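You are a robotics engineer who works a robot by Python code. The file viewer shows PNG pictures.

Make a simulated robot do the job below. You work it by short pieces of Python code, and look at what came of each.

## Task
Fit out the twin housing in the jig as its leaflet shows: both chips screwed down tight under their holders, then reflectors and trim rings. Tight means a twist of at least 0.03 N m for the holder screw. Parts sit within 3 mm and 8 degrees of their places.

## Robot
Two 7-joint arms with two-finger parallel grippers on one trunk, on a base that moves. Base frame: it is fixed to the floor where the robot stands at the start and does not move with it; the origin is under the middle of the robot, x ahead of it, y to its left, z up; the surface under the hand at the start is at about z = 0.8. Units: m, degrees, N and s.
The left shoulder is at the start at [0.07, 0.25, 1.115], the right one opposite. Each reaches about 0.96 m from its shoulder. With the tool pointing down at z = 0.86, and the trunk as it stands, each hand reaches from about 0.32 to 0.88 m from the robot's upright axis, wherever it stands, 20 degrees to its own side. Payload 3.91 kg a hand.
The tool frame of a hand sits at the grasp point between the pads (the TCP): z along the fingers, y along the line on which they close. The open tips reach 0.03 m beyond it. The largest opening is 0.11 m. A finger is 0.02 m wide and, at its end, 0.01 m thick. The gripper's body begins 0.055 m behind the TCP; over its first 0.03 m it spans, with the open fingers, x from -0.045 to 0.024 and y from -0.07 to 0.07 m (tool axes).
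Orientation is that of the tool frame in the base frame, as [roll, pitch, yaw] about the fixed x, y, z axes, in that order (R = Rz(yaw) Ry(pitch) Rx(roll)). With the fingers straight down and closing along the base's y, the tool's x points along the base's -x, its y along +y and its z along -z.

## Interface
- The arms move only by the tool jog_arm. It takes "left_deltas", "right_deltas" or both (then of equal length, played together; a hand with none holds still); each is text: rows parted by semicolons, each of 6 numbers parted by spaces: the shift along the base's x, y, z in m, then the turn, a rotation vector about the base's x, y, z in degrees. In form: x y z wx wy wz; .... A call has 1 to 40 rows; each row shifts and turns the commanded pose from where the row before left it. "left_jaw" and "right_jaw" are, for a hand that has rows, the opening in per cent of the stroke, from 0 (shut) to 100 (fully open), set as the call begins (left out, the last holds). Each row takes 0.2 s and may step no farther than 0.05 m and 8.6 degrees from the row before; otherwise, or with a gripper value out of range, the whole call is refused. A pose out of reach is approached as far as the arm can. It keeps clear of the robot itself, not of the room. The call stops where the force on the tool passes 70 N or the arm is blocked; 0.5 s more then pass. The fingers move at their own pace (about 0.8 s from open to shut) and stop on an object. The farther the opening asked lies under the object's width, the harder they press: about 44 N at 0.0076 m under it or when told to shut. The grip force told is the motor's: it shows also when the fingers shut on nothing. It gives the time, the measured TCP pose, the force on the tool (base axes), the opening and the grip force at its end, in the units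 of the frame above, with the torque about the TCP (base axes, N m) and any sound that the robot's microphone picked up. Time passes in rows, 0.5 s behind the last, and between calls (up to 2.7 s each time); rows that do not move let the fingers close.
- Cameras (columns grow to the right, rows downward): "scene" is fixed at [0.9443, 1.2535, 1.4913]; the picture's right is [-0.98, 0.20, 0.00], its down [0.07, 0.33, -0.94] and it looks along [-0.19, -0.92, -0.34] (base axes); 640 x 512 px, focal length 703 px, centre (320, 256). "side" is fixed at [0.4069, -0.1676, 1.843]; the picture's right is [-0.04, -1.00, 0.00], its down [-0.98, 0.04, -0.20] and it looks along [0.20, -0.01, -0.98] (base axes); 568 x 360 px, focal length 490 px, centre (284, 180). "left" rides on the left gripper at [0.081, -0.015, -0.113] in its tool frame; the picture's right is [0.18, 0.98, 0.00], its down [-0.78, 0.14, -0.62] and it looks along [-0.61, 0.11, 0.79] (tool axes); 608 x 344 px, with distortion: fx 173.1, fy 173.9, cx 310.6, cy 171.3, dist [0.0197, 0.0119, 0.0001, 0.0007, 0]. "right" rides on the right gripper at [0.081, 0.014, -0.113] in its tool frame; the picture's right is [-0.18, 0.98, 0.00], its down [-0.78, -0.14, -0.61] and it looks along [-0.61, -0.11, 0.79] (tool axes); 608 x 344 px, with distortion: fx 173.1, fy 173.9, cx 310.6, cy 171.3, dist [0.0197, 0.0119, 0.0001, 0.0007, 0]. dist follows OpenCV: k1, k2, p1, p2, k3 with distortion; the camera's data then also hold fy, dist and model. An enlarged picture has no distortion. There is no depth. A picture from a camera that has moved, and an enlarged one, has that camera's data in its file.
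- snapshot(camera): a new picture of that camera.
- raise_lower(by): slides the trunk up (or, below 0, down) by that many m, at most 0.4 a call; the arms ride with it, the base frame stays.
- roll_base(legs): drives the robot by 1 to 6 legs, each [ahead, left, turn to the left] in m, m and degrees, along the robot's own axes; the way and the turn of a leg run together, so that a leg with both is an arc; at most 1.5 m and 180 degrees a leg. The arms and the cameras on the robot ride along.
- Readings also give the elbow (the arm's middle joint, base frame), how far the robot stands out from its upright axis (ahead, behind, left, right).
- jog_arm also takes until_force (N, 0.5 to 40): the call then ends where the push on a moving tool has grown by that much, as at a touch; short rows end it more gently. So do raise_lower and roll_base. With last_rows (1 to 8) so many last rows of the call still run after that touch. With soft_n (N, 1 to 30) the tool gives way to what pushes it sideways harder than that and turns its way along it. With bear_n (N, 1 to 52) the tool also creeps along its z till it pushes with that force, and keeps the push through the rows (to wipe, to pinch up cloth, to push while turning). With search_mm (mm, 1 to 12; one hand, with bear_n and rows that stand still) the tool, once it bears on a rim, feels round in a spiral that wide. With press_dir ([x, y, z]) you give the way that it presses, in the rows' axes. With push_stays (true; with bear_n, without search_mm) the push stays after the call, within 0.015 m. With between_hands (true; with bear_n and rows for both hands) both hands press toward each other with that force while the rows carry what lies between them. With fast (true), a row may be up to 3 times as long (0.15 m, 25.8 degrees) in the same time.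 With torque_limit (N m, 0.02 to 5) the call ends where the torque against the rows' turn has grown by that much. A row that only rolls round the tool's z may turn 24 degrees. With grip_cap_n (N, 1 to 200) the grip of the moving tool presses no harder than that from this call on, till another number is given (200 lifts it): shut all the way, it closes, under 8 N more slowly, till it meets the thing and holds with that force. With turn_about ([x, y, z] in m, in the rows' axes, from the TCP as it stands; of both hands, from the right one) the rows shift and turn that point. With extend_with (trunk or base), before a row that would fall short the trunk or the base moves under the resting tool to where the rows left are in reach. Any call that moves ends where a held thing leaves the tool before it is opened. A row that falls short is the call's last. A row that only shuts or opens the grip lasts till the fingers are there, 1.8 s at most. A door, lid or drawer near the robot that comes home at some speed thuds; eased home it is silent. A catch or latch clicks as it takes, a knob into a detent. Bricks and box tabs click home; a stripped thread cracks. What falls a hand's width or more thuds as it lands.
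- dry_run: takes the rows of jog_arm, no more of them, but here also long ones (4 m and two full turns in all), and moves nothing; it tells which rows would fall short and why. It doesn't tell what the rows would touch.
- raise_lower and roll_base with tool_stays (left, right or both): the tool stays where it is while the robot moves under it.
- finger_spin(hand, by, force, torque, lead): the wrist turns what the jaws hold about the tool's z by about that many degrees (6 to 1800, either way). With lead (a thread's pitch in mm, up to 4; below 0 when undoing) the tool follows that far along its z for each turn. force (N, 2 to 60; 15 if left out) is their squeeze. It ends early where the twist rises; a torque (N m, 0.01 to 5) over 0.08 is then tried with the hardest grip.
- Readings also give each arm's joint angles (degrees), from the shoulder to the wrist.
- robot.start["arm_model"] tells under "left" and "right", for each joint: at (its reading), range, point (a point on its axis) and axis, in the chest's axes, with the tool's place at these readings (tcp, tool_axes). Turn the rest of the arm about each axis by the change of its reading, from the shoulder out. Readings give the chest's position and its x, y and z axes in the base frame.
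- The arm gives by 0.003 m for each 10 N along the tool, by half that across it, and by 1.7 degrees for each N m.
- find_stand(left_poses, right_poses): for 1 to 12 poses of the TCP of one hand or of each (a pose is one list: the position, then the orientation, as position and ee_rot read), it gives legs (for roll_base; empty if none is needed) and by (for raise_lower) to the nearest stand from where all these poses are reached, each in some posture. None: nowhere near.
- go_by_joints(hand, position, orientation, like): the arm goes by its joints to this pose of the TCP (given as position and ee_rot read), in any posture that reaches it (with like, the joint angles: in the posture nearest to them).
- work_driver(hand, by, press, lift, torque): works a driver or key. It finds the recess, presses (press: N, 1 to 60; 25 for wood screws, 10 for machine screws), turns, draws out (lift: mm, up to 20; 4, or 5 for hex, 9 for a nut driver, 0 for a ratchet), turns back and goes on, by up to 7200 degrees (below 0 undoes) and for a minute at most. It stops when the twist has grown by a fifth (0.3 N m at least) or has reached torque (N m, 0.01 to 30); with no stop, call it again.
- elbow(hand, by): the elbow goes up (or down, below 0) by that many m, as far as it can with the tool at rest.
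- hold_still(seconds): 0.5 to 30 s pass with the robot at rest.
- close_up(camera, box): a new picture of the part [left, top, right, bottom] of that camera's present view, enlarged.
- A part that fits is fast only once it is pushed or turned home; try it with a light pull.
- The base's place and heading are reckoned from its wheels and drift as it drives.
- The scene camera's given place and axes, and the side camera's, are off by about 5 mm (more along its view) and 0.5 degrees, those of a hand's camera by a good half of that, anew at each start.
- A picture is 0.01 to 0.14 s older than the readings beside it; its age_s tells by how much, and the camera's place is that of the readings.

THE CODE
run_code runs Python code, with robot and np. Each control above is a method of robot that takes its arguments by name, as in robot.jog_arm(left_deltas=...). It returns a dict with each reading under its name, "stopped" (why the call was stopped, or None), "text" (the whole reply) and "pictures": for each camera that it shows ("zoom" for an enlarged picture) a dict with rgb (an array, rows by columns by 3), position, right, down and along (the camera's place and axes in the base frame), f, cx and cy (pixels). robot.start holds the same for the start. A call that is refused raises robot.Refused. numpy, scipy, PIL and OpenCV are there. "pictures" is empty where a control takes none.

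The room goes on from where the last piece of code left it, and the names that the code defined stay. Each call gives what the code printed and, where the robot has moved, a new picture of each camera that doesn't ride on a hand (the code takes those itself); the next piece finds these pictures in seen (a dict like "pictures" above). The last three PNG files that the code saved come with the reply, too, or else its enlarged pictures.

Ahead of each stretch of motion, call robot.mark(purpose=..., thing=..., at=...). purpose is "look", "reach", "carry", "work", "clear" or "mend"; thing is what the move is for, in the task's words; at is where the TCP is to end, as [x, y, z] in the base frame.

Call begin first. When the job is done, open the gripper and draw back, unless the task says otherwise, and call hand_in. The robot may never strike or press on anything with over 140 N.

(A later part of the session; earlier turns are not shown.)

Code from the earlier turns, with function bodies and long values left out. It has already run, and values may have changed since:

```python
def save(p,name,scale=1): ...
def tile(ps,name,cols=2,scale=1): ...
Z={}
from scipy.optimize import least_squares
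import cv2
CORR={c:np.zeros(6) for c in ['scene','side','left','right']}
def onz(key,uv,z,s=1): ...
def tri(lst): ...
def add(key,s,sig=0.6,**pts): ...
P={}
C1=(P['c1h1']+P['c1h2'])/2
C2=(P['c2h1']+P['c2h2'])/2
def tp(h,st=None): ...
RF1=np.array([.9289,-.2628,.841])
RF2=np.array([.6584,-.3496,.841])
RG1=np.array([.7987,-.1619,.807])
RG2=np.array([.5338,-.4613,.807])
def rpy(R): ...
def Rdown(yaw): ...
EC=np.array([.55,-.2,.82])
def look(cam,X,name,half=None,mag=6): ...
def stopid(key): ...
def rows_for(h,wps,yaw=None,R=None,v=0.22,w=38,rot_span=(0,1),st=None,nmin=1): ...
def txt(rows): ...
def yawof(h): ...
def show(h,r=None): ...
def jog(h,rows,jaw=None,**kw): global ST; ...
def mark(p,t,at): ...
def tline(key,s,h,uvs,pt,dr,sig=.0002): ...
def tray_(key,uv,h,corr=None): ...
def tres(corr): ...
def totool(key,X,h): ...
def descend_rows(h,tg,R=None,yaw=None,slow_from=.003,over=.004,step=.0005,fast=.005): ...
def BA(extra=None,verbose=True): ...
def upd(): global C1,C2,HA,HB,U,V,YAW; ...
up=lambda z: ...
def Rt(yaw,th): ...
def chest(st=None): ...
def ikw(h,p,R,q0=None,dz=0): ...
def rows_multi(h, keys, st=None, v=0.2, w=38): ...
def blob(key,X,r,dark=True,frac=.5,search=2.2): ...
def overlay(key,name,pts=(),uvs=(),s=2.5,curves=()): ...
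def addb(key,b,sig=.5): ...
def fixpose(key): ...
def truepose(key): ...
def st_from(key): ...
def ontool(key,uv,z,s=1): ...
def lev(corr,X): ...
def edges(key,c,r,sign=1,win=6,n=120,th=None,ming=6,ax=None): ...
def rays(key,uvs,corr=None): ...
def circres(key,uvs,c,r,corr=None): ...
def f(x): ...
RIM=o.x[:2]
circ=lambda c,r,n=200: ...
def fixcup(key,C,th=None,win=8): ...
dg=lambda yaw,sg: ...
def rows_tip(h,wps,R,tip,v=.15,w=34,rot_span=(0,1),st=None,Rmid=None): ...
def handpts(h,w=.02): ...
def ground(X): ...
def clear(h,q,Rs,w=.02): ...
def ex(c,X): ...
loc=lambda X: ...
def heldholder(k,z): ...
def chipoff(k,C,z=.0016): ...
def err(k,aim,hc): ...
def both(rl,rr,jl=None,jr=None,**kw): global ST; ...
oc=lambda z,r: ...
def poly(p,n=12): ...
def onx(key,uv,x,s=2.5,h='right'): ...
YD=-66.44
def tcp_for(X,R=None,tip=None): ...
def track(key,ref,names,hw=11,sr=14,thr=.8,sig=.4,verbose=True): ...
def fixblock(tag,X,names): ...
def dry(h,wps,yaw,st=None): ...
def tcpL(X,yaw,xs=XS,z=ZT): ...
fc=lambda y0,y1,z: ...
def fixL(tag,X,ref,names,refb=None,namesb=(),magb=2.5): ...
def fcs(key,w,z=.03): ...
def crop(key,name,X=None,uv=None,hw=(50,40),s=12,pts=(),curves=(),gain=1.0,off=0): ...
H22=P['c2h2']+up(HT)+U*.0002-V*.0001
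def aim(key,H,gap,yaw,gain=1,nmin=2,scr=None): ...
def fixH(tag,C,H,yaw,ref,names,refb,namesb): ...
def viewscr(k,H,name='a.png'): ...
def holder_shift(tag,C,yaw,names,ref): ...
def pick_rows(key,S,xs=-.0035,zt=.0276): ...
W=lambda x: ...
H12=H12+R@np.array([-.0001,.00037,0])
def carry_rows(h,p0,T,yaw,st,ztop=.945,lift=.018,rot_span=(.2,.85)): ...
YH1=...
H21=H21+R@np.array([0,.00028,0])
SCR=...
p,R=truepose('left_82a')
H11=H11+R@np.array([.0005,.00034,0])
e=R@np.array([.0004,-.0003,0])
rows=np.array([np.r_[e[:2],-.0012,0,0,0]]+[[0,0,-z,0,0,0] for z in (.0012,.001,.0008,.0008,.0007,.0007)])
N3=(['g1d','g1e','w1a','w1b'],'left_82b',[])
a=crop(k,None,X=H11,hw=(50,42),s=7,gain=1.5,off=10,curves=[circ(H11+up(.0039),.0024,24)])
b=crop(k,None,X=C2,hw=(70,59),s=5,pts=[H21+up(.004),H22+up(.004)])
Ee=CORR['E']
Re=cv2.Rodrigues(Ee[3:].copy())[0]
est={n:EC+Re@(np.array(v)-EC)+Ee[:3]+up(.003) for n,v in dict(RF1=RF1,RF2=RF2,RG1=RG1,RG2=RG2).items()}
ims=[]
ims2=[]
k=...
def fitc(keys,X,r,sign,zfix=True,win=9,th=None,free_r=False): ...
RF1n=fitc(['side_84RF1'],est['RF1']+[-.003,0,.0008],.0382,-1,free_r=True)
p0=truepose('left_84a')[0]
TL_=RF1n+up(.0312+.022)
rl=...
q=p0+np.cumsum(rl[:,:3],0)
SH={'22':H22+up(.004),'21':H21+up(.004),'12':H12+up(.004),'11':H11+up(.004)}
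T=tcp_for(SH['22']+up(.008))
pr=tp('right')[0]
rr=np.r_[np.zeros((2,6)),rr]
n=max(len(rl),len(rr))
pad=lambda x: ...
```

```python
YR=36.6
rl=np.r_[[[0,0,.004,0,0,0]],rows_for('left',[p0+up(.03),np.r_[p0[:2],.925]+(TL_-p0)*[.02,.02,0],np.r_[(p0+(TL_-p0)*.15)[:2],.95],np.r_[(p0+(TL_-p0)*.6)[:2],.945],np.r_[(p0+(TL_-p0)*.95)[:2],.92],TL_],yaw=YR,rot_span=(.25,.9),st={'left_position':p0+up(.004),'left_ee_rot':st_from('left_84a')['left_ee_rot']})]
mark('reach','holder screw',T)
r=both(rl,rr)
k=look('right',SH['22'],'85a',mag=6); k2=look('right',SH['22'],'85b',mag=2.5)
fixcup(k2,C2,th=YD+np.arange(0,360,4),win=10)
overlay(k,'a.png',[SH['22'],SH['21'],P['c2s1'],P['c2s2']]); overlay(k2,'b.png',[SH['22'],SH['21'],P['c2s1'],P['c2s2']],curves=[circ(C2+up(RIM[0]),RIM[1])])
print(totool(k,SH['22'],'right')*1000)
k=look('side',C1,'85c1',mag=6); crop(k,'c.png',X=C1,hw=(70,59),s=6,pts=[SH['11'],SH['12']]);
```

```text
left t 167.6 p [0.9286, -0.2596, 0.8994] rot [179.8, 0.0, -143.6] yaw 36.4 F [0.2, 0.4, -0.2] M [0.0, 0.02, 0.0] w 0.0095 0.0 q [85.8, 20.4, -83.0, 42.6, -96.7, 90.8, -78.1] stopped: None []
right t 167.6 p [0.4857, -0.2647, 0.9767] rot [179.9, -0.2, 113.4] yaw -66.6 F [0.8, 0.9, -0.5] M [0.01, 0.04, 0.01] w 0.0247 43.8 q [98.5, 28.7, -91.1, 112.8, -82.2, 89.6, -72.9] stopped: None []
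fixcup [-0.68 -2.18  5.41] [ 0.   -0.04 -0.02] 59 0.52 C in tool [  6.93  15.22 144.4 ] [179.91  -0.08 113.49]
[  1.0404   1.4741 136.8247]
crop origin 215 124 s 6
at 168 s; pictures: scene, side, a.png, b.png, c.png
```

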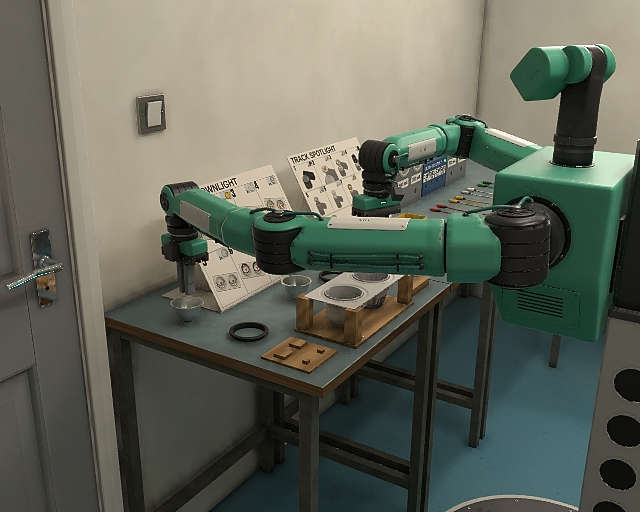

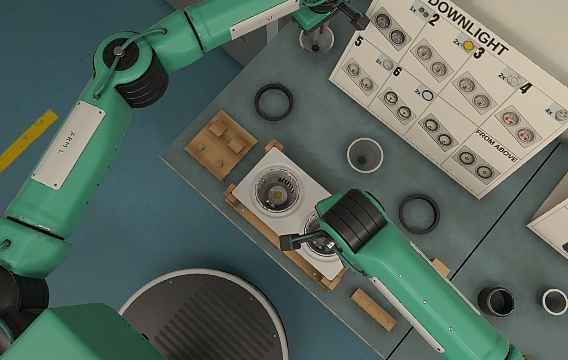

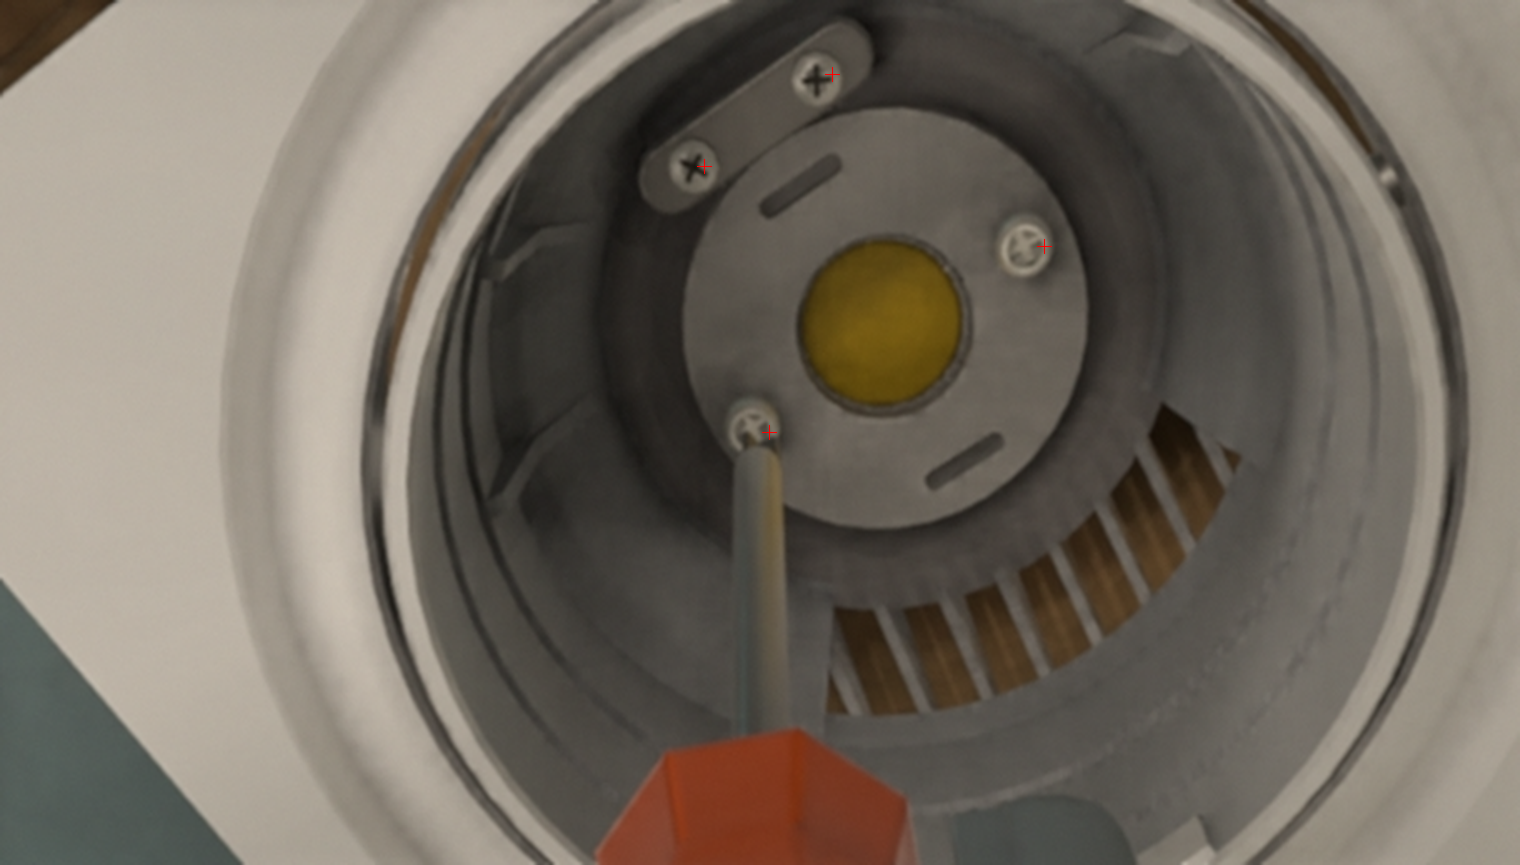

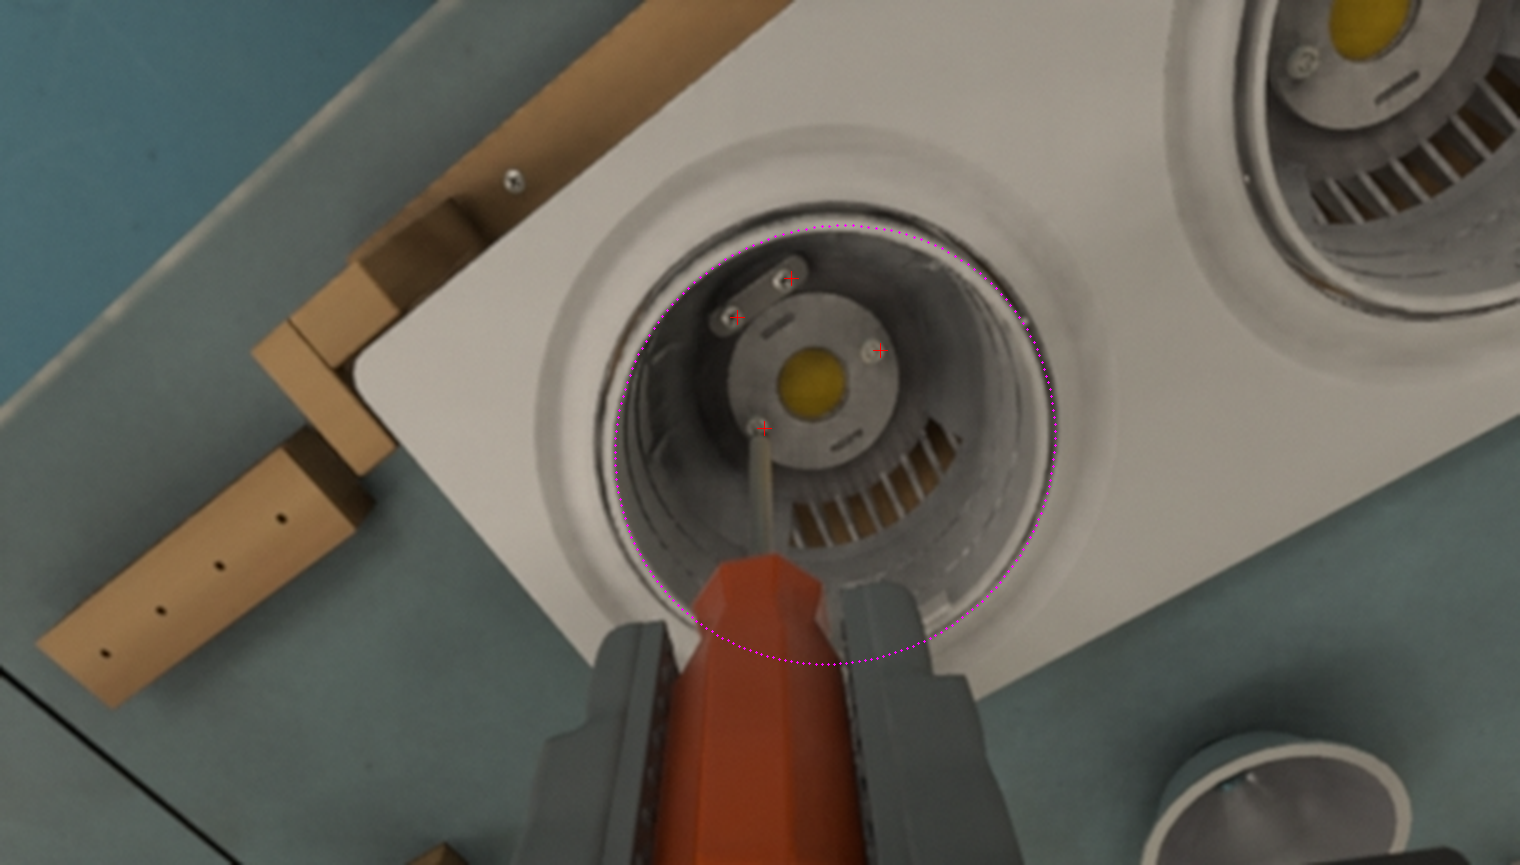

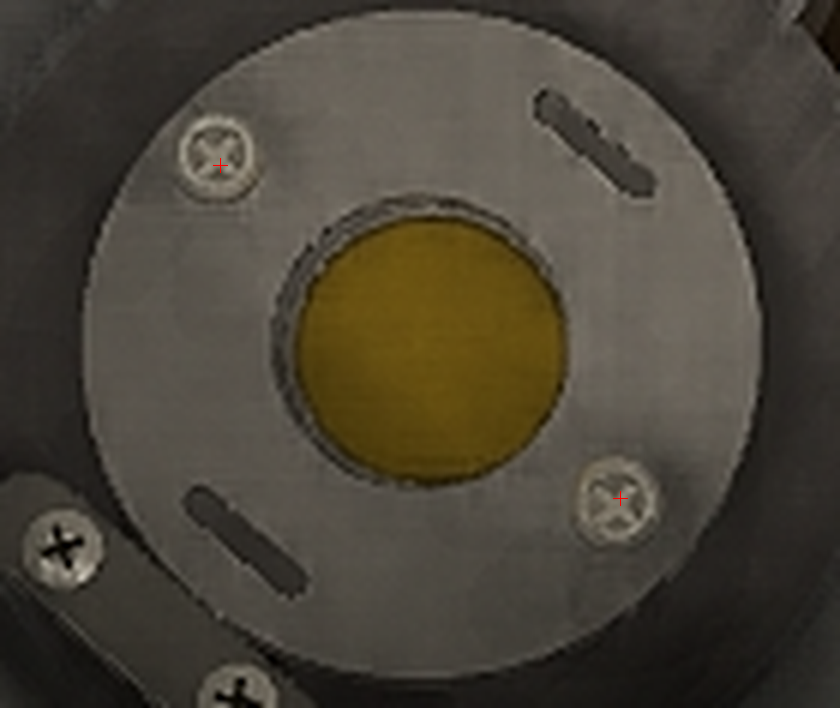

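```python
for n in SH: P['S'+n]=SH[n].copy()
P['S11']=onz('side_85c1',(215+217/6,124+156/6),SH['11'][2]); P['S12']=onz('side_85c1',(215+616/6,124+500/6),SH['12'][2])
P['S21']=onz('side_84c2',(214+183/5,123+131/5),SH['21'][2]); P['S22']=onz('side_84c2',(214+527/5,123+430/5),SH['22'][2])
add('right_85a',2.5,c2s1=(817,79),c2s2=(694,166),S21=(1024,249),S22=(752,428))
add('right_85b',2.5,.8,q6=(251,352),bC=(113,709),bD=(37,644),S12=(1303,62))
fixpose('right_85a'); print(totool('right_85a',P['S22'],'right')*1000,rpy(truepose('right_85a')[1]))
print(totool('right_53a',P['s1'],'right')*1000, onx('right_85a',(745,435),.002)*1000)
crop('right_85a','a.png',X=P['S22'],hw=(40,35),s=12,gain=1.6,pts=[P['S22']]);
```

```text
fix [ 0.17  0.74 -1.21] [-0.02  0.04  0.08] max res 2.1
[ -0.5583  -0.3467 143.8684] [179.8003  -0.0421 113.4698]
[  1.0917   0.9097 131.4789] [  2.      -0.7946 134.4259]
crop origin 262 137 s 12
at 168 s; pictures: a.png
```

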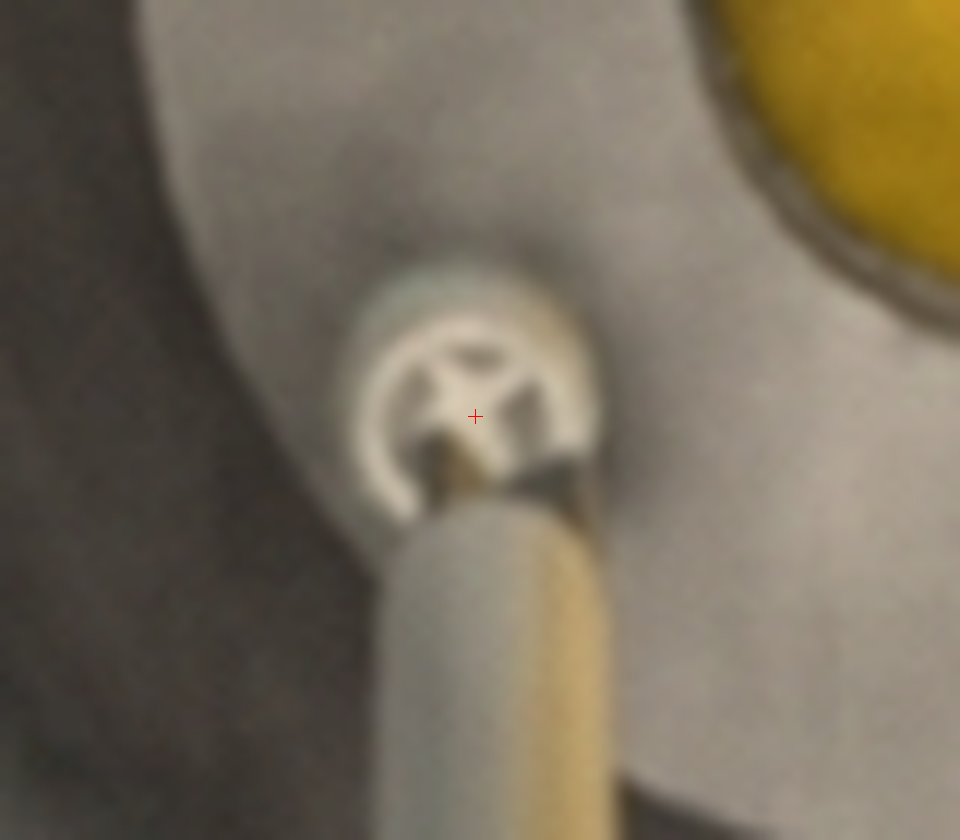

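```python
SEAT=np.array([.0009,.0004,.1315])
def over(key,S,gap=.0065):
    p,R=truepose(key); e=S+up(gap)-(p+R@SEAT); n=max(2,int(np.ceil(np.linalg.norm(e)/.005))); return np.tile(np.r_[e/n,0,0,0],(n,1)),p+e
rows,T=over('right_85a',P['S22']); print(rows*1000)
mark('work','holder screw',T-up(.007))
r=jog('right',rows)
k=look('right',P['S22'],'86a',mag=6); track(k,'right_85a',['c2s1','c2s2','S21']); fixpose(k); e=totool(k,P['S22'],'right')-SEAT; print(e*1000)
crop(k,'a.png',X=P['S22'],hw=(40,35),s=12,gain=1.6,pts=[P['S22']])
if np.hypot(e[0],e[1])<.0012:
    r=robot.work_driver(hand='right',by=2600,press=10,lift=4,torque=.08); ST=r; print(r['text']); show('right')
    k=look('right',P['S22'],'87a',mag=6); overlay(k,'b.png',[P['S22'],P['S21'],P['c2s1'],P['c2s2']])
```

```text
[[-0.0341 -0.8048 -2.936   0.      0.      0.    ]
 [-0.0341 -0.8048 -2.936   0.      0.      0.    ]]
right t 168.3 p [0.4868, -0.268, 0.9732] rot [179.9, -0.2, 113.4] yaw -66.6 F [0.2, 0.2, -0.2] M [0.04, -0.02, 0.01] w 0.0247 44.4 q [98.0, 28.9, -91.5, 112.9, -82.8, 89.3, -73.1] stopped: None []
right_86a {'c2s1': (0.95, [8.0, 1.7]), 'c2s2': (0.95, [8.8, 0.6]), 'S21': (0.96, [5.9, 1.8])}
fix [-1.39  0.42 -1.33] [ 0.01 -0.03 -0.13] max res 2.6
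[0.295  0.3518 7.4371]
crop origin 271 138 s 12
time_s: 228.4
left_position: [0.9289, -0.2593, 0.8993]
left_ee_rot: [179.8, -0.1, -143.4]
left_force: [0.4, -0.3, 0.8]
left_moment: [-0.02, -0.03, -0.02]
left_grip_width: 0.0095
left_grasp_force: 0.0
left_joint angles: [85.9, 20.4, -83.0, 42.6, -96.6, 90.9, -78.1]
left_elbow: [0.754, 0.0711, 1.0881]
right_position: [0.4856, -0.2656, 0.9711]
right_ee_rot: [-179.6, 0.8, -85.5]
right_force: [0.4, 0.3, -0.2]
right_moment: [-0.02, 0.0, 0.01]
right_grip_width: 0.0247
right_grasp_force: 43.4
right_joint angles: [89.0, 28.6, -81.3, 113.1, -87.5, 97.1, 126.8]
right_elbow: [0.1936, -0.4913, 1.1113]
trunk travel left (down, up): [-0.552, 0.388]
robot x, y, heading: [0.1695, 0.1126, -43.4]
stands out: [0.866, 0.29, 0.444, 0.495]
chest position: [0.1746, 0.1109, 1.1128]
chest axes: [[0.7257, -0.688, -0.0048], [0.688, 0.7257, -0.0002], [0.0036, -0.0032, 1.0]]
turned: 536.0
right t 228.4 p [0.4856, -0.2656, 0.9711] rot [-179.6, 0.8, -85.5] yaw 94.5 F [0.4, 0.3, -0.2] M [-0.02, 0.0, 0.01] w 0.0247 43.4 q [89.0, 28.6, -81.3, 113.1, -87.5, 97.1, 126.8] stopped: None []
at 228 s; pictures: scene, side, a.png, b.png
```

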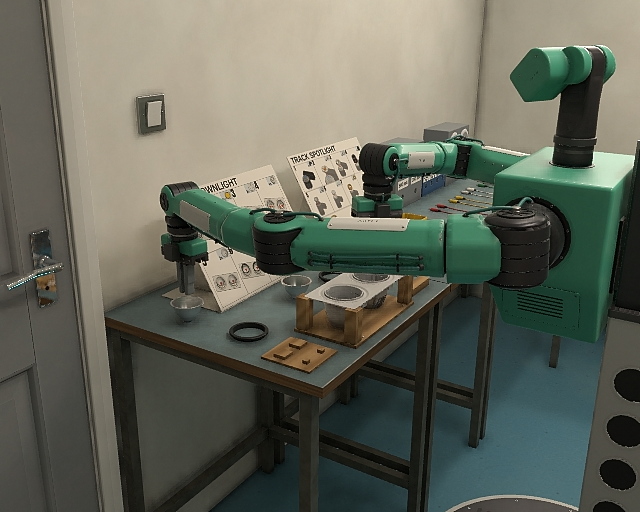

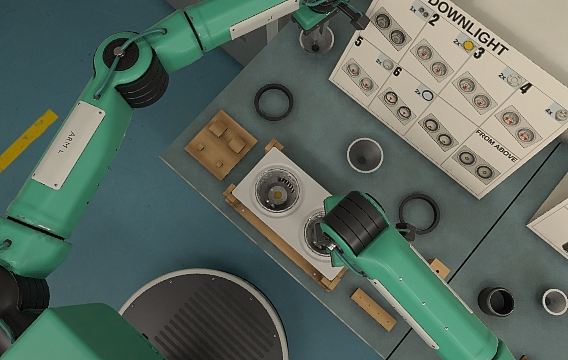

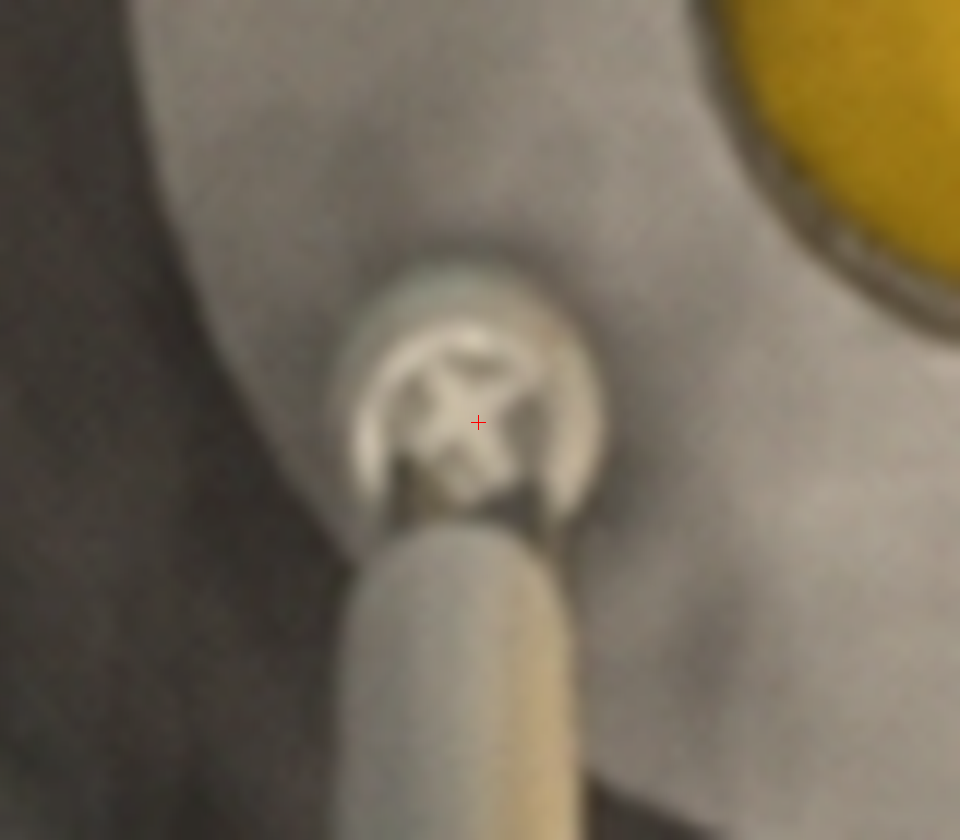

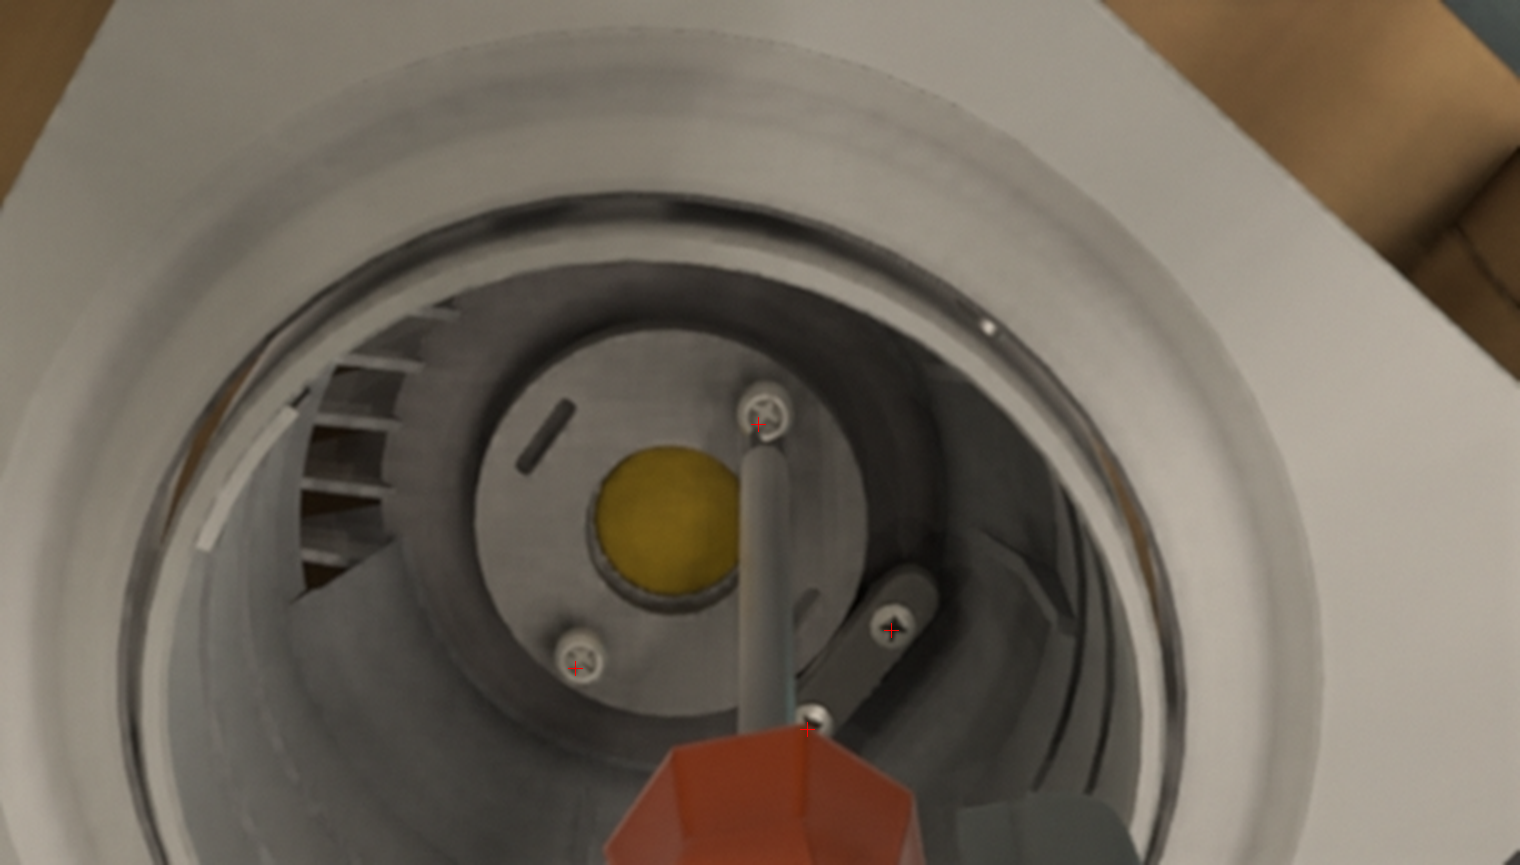

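```python
add('right_87a',2.5,c2s1=(814,722),c2s2=(893,625),S21=(580,661)); fixpose('right_87a'); print((totool('right_87a',P['S22'],'right')-SEAT)*1000)
def wd(by=2600,torque=.08,press=10,lift=4):
    global ST
    r=robot.work_driver(hand='right',by=by,press=press,lift=lift,torque=torque); ST=r
    print([l for l in r['text'].split('\n') if not l.startswith(('left','right','chest','trunk','robot','stands'))]); show('right'); return r
r=wd()
k=look('right',P['S22'],'88a',mag=6); overlay(k,'b.png',[P['S22'],P['S21'],P['c2s1'],P['c2s2']])
```

```text
fix [-0.29  0.54 -0.11] [-0.04 -0.02 -0.01] max res 1.6
[1.9721 0.0152 4.6631]
['time_s: 280.1', 'turned: 911.0']
right t 280.1 p [0.4852, -0.2663, 0.9684] rot [-179.6, 0.9, -65.9] yaw 114.1 F [-0.5, 0.0, -0.7] M [0.02, 0.01, 0.0] w 0.0247 44.3 q [84.7, 28.1, -77.0, 112.9, -89.8, 100.8, 106.6] stopped: None []
at 280 s; pictures: scene, side, b.png
```

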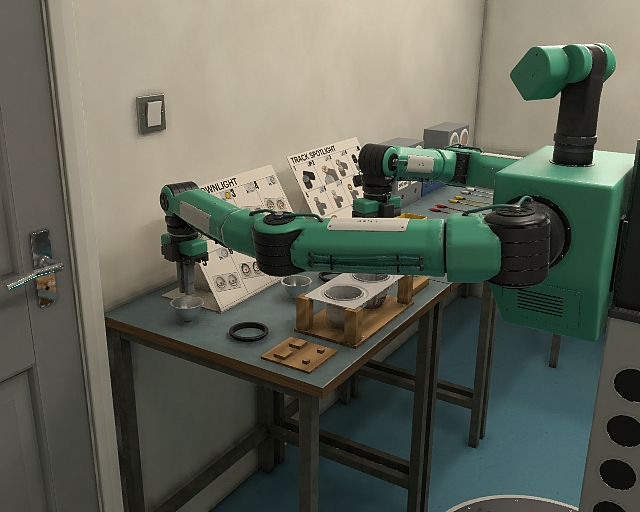

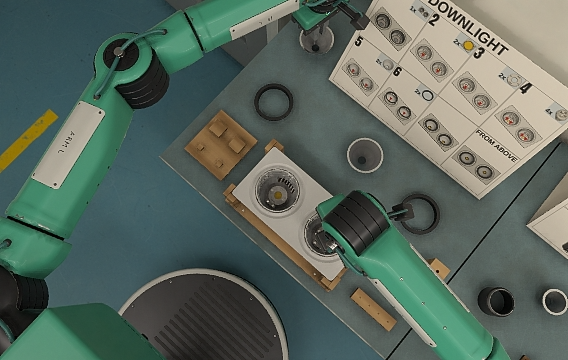

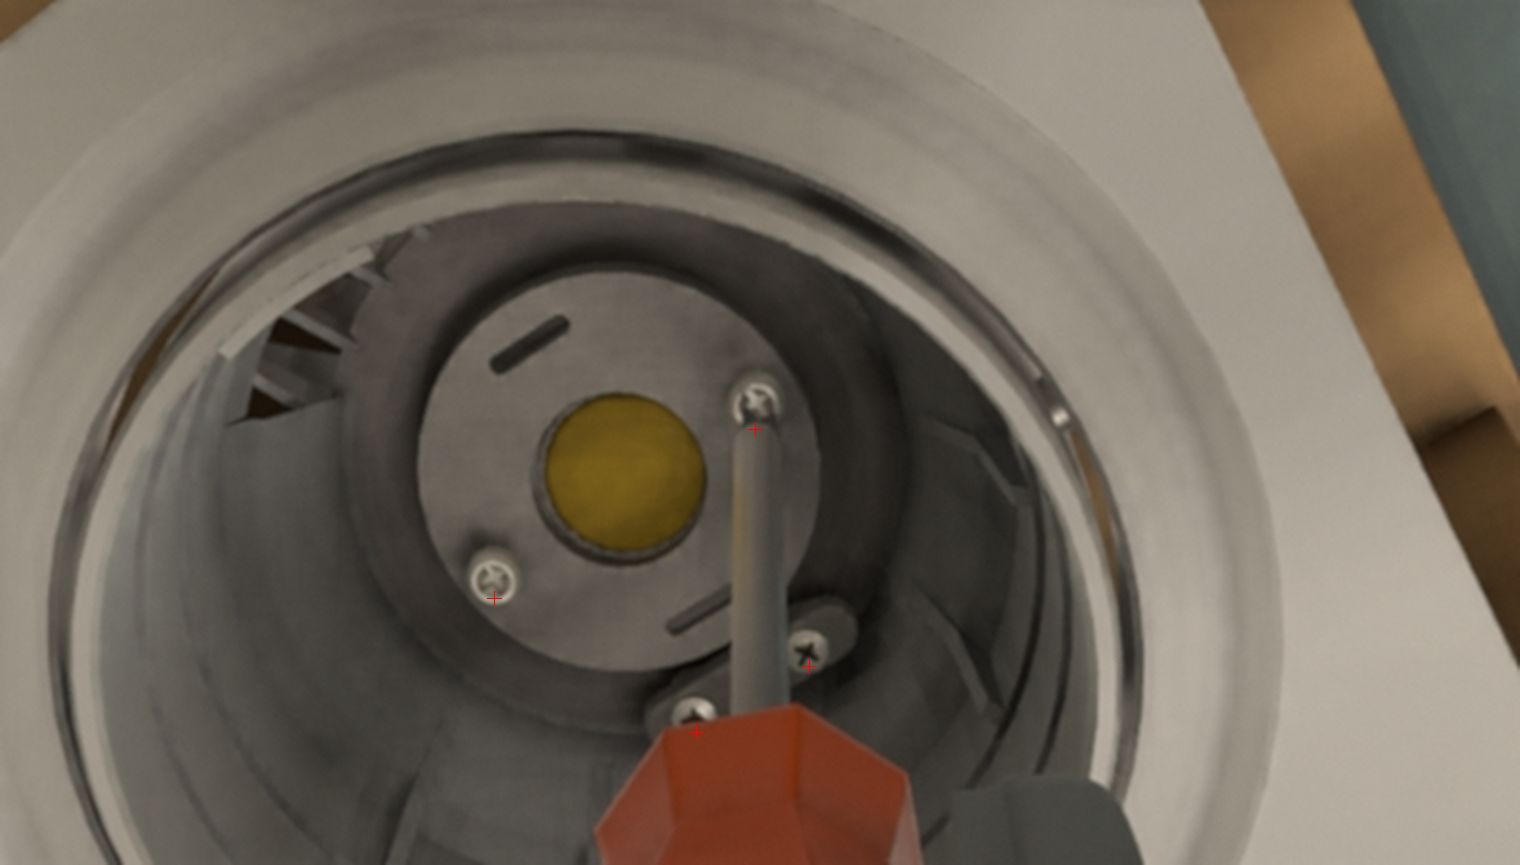

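```python
print({k:v for k,v in r.items() if not k.startswith(('left','right','chest','text'))}); print(r['text'][:200])
add('right_88a',2.5,c2s2=(807,652),S21=(492,581)); add('right_88a',2.5,1.5,c2s1=(693,719)); fixpose('right_88a')
X=tri([('right_88a',np.array([756,404])/2.5),('side_84c2',(214+527/5,123+430/5))]); print((X-P['S22'])*1000,(totool('right_88a',X,'right')-SEAT)*1000)
X0=tri([('right_85a',np.array([752,428])/2.5),('side_84c2',(214+527/5,123+430/5))]); print((X0-P['S22'])*1000)
a=crop('right_88a',None,uv=(302,162),hw=(30,30),s=12,gain=1.5); b=crop('right_88a',None,uv=(197,232),hw=(30,30),s=12,gain=1.5); tile([a,b],'a.png')
k=look('side',C2,'88',mag=6); save(Z[k],'b.png',2)
```

```text
{'stopped': None, 'time_s': 280.1, 'trunk travel left (down, up)': [-0.557, 0.383], 'robot x, y, heading': [0.1695, 0.1126, -43.4], 'stands out': [0.866, 0.29, 0.444, 0.494], 'turned': 911.0, 'pictures': {}}
time_s: 280.1
left_position: [0.9289, -0.2593, 0.8993]
left_ee_rot: [179.8, -0.1, -143.4]
left_force: [0.2, 0.1, 0.9]
left_moment: [0.04, 0.02, 0.0]
left_grip_width: 0.0095
left_grasp_force: 0.1
left_
fix [0.17 1.1  0.28] [-0.08  0.02 -0.02] max res 0.9
[-0.038  -0.24   -1.8109] [ 0.9721 -0.3319  5.6935]
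[-0.0857 -0.0365 -0.3868]
crop origin 272 132 s 12
crop origin 167 202 s 12
at 280 s; pictures: a.png, b.png
```

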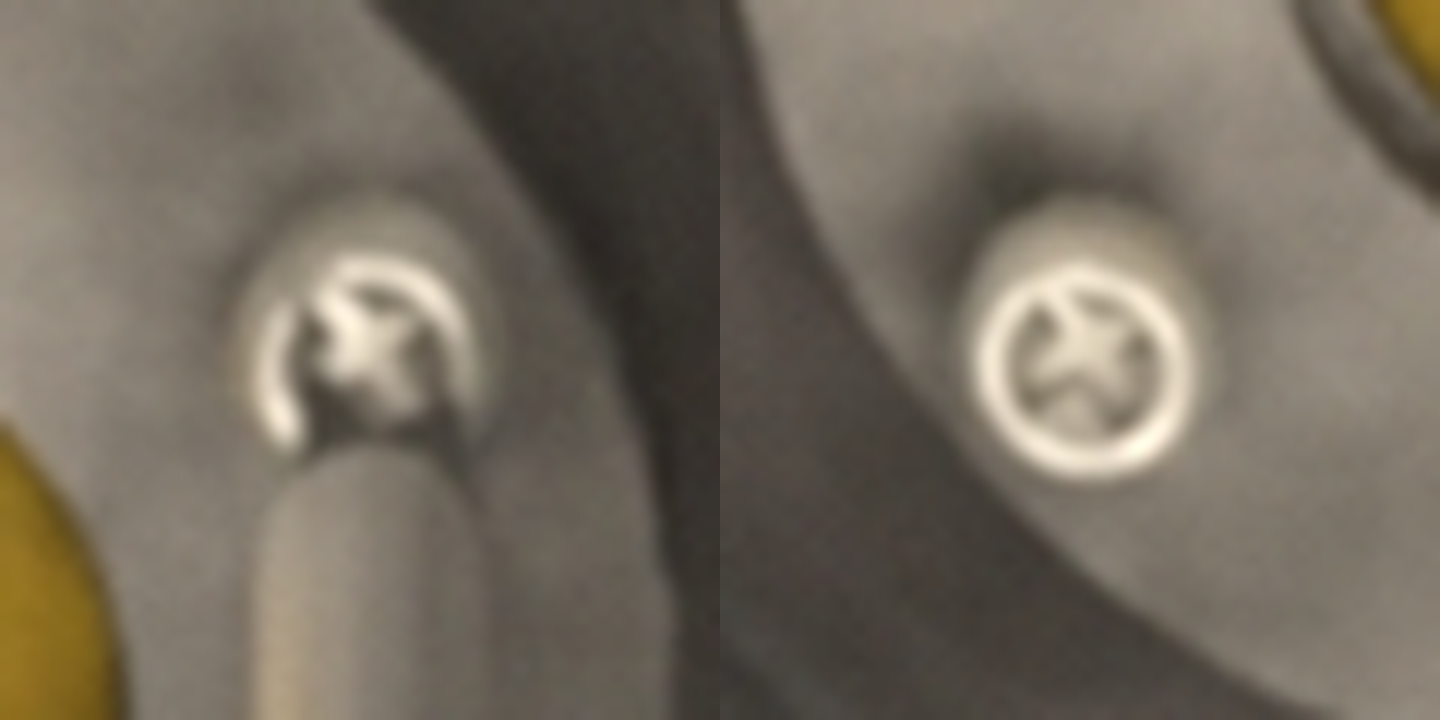

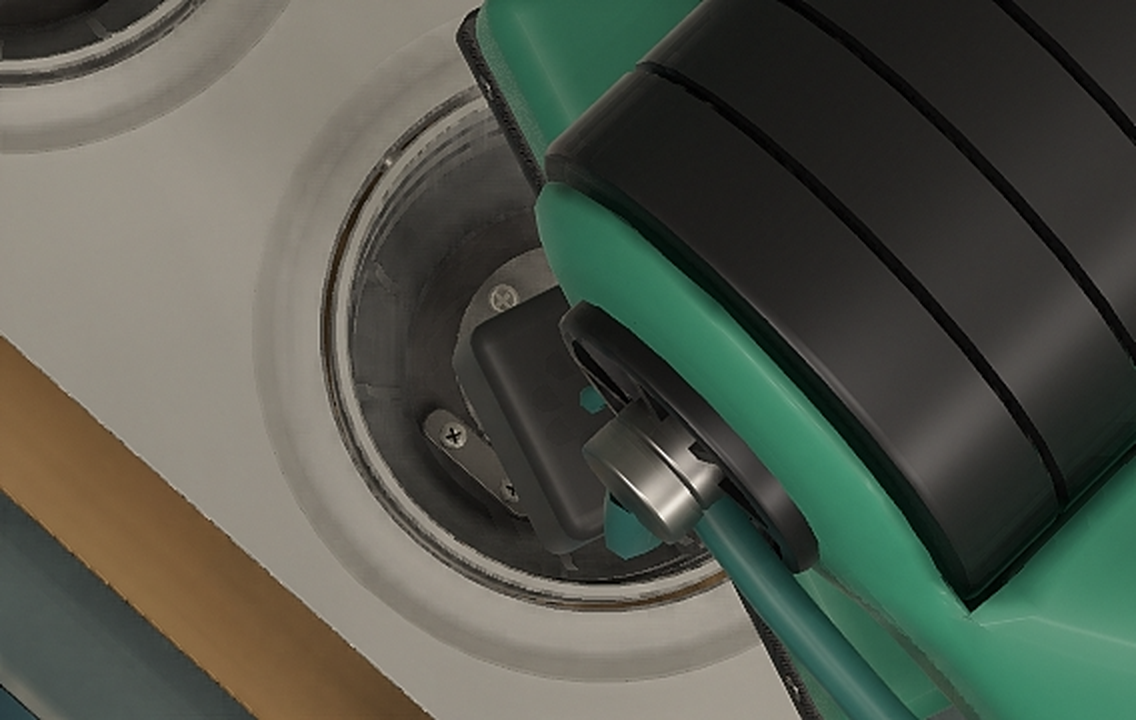

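```python
r=wd(by=900)
k=look('right',P['S22'],'89a',mag=6); overlay(k,'b.png',[P['S22'],P['S21'],P['c2s1'],P['c2s2']])
```

```text
['time_s: 299.4', 'turned: 235.0', 'stopped: the twist has grown']
right t 299.4 p [0.4865, -0.2679, 0.9613] rot [-179.5, 0.5, 49.1] yaw -130.9 F [1.3, 1.1, -1.9] M [0.11, -0.08, 0.0] w 0.0247 43.9 q [85.5, 27.8, -79.5, 112.7, -90.4, 99.9, -8.0] stopped: the twist has grown []
at 299 s; pictures: scene, side, b.png
```

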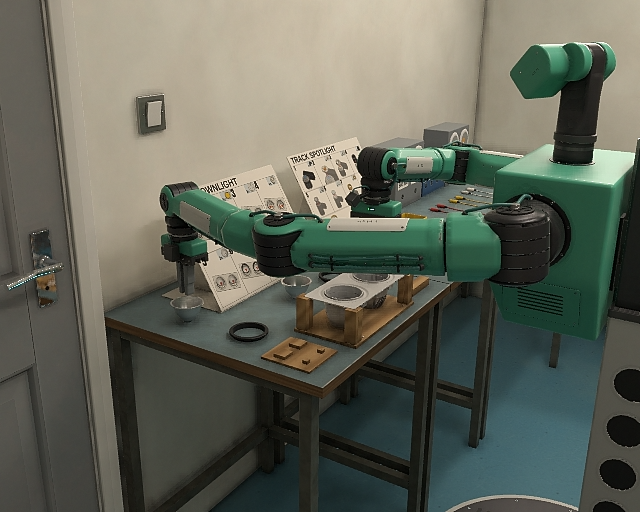

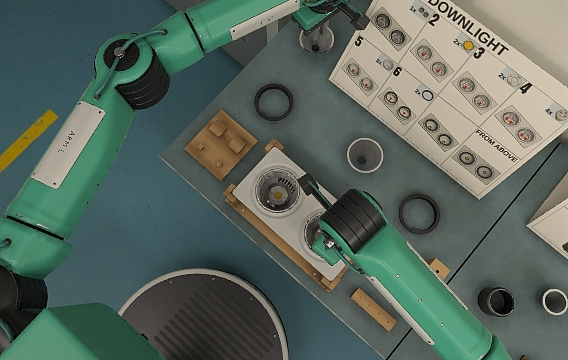

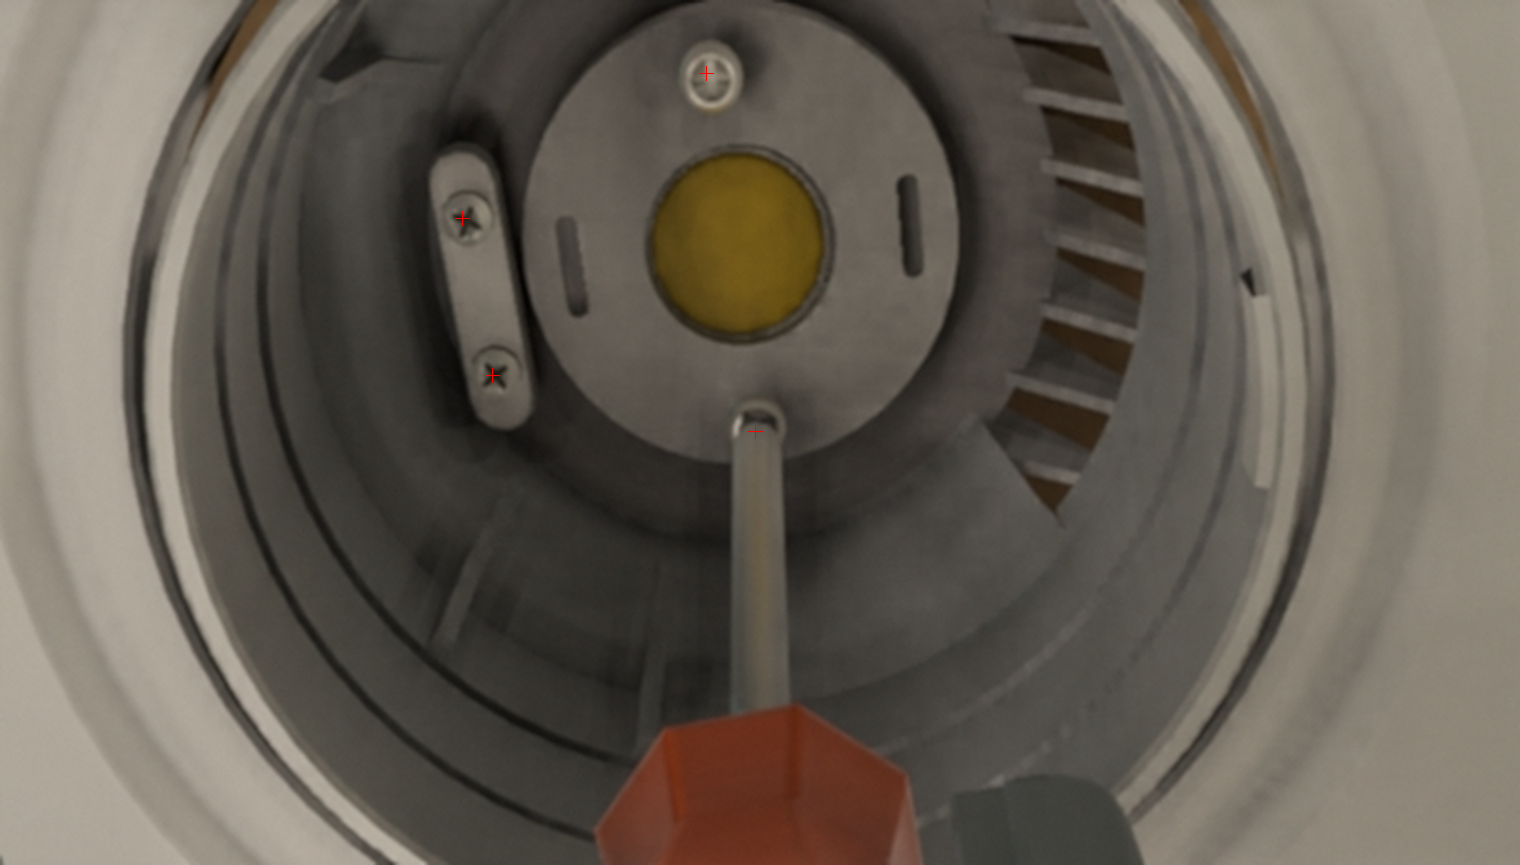

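```python
add('right_89a',2.5,c2s1=(467,220),c2s2=(496,375),S21=(711,79)); fixpose('right_89a')
p,R=truepose('right_89a'); print('seat now',(p+R@SEAT-P['S22'])*1000)
T=P['S21']+up(.0065)-Rdown(YD)@SEAT
mark('reach','holder screw',T)
tip0=p+R@SEAT
rows=np.r_[[[0,0,.003,0,0,0],[0,0,.005,0,0,0]],rows_for('right',[p+up(.013)+(T-p)*[.3,.3,0],T+up(.002)-(T-p)*[.2,.2,0],T],yaw=YD,w=42,st={'right_position':p+up(.008),'right_ee_rot':rpy(R)})]
r=jog('right',rows)
k=look('right',P['S21'],'90a',mag=6); track(k,'right_85a',['c2s1','c2s2'],sr=16,thr=.7); overlay(k,'a.png',[P['S22']-up(.002),P['S21'],P['c2s1'],P['c2s2']])
```

```text
fix [-0.27  0.04 -0.55] [ 0.    0.   -0.05] max res 1.7
seat now [-1.0189 -0.8767 -4.0415]
right t 302.3 p [0.5085, -0.2432, 0.9723] rot [179.7, 0.0, 113.7] yaw -66.3 F [0.4, 0.1, -0.9] M [-0.01, -0.01, -0.03] w 0.0247 44.2 q [86.2, 23.5, -78.8, 110.5, -90.3, 100.0, -70.6] stopped: None []
right_90a {'c2s1': (0.96, [3.7, -0.2]), 'c2s2': (0.93, [4.3, -1.5])}
at 302 s; pictures: scene, side, a.png
```

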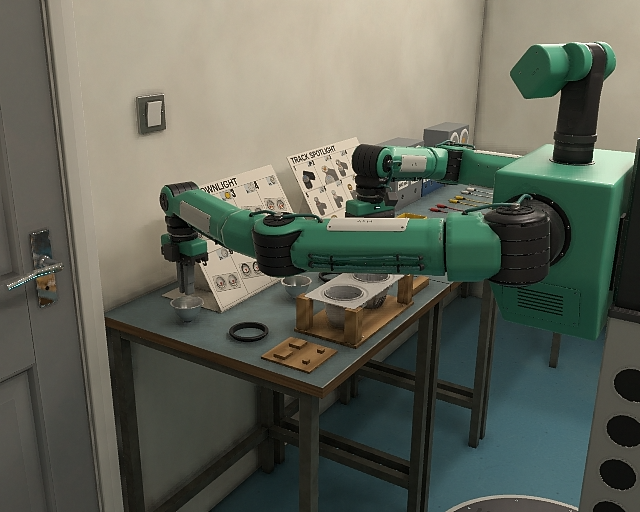

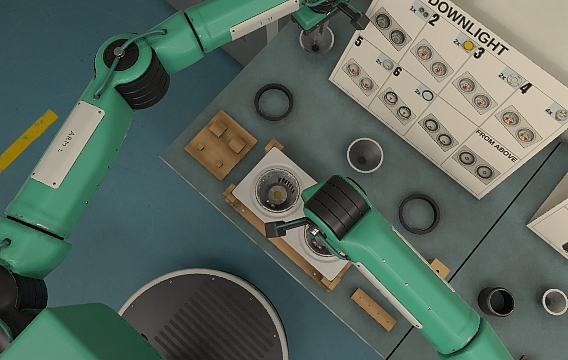

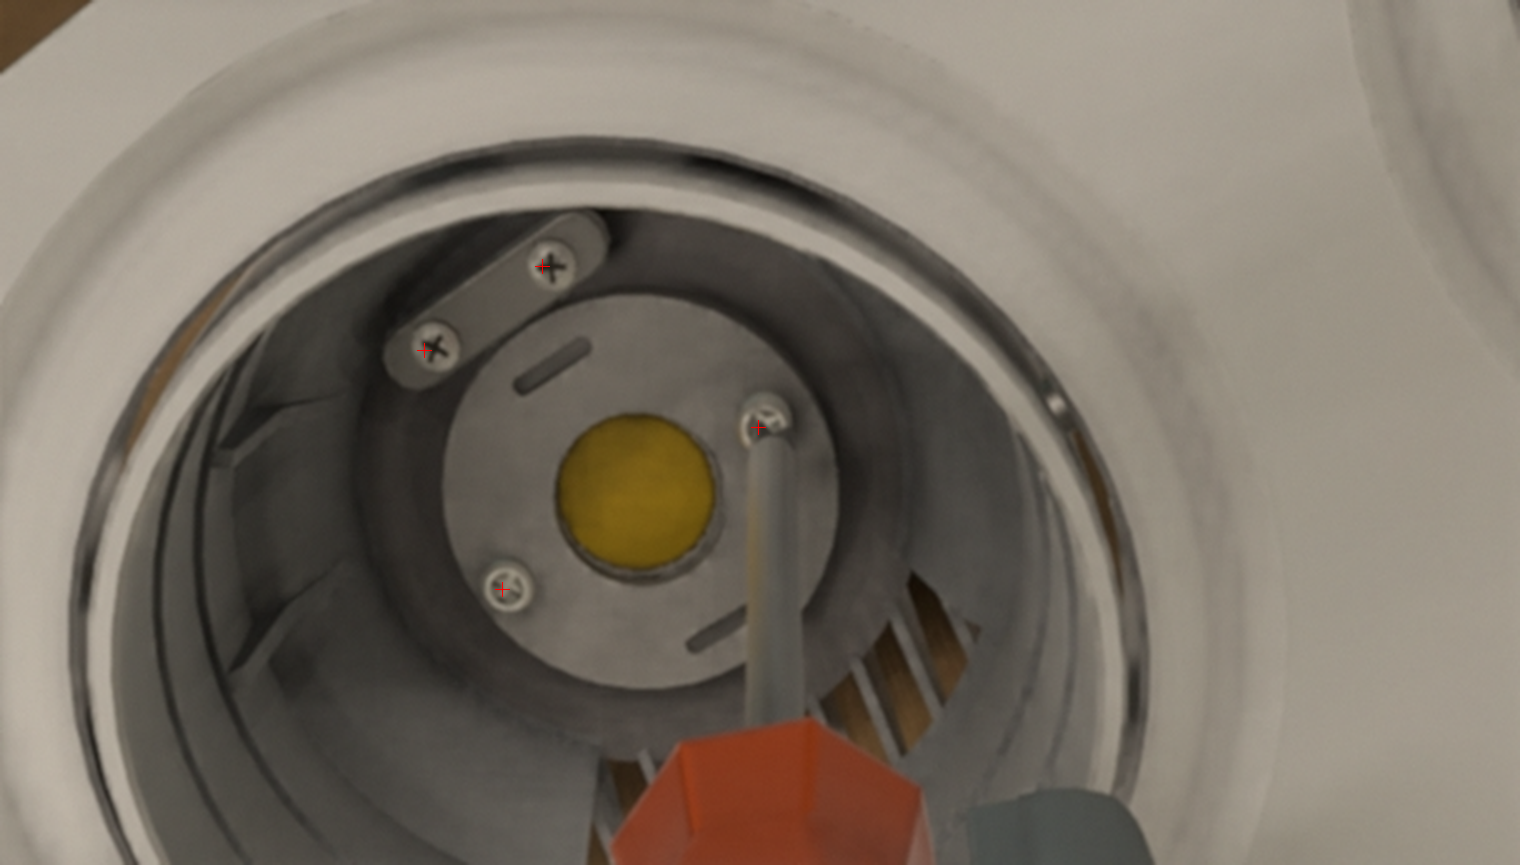

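```python
add('right_90a',2.5,S21=(765,424)); fixpose('right_90a'); e=totool('right_90a',P['S21'],'right')-SEAT; print(e*1000)
if np.hypot(e[0],e[1])<.0016 and .004<e[2]<.009:
    mark('work','holder screw',T-up(.009))
    tot=0
    r=wd(); tot+=r['turned']
    k=look('right',P['S21'],'91a',mag=6); overlay(k,'a.png',[P['S22']-up(.002),P['S21'],P['c2s1'],P['c2s2']])
```

```text
fix [-0.6   0.46 -0.77] [-0.02 -0.04 -0.03] max res 1.7
[ 0.0131 -0.7358  6.6948]
['time_s: 361.1', 'turned: 542.0']
right t 361.1 p [0.5058, -0.2428, 0.9688] rot [-179.4, 0.8, -95.3] yaw 84.7 F [-0.3, -0.8, -0.3] M [-0.02, 0.03, 0.03] w 0.0247 44.0 q [84.3, 23.7, -76.6, 111.1, -91.1, 101.2, 138.5] stopped: None []
at 361 s; pictures: scene, side, a.png
```

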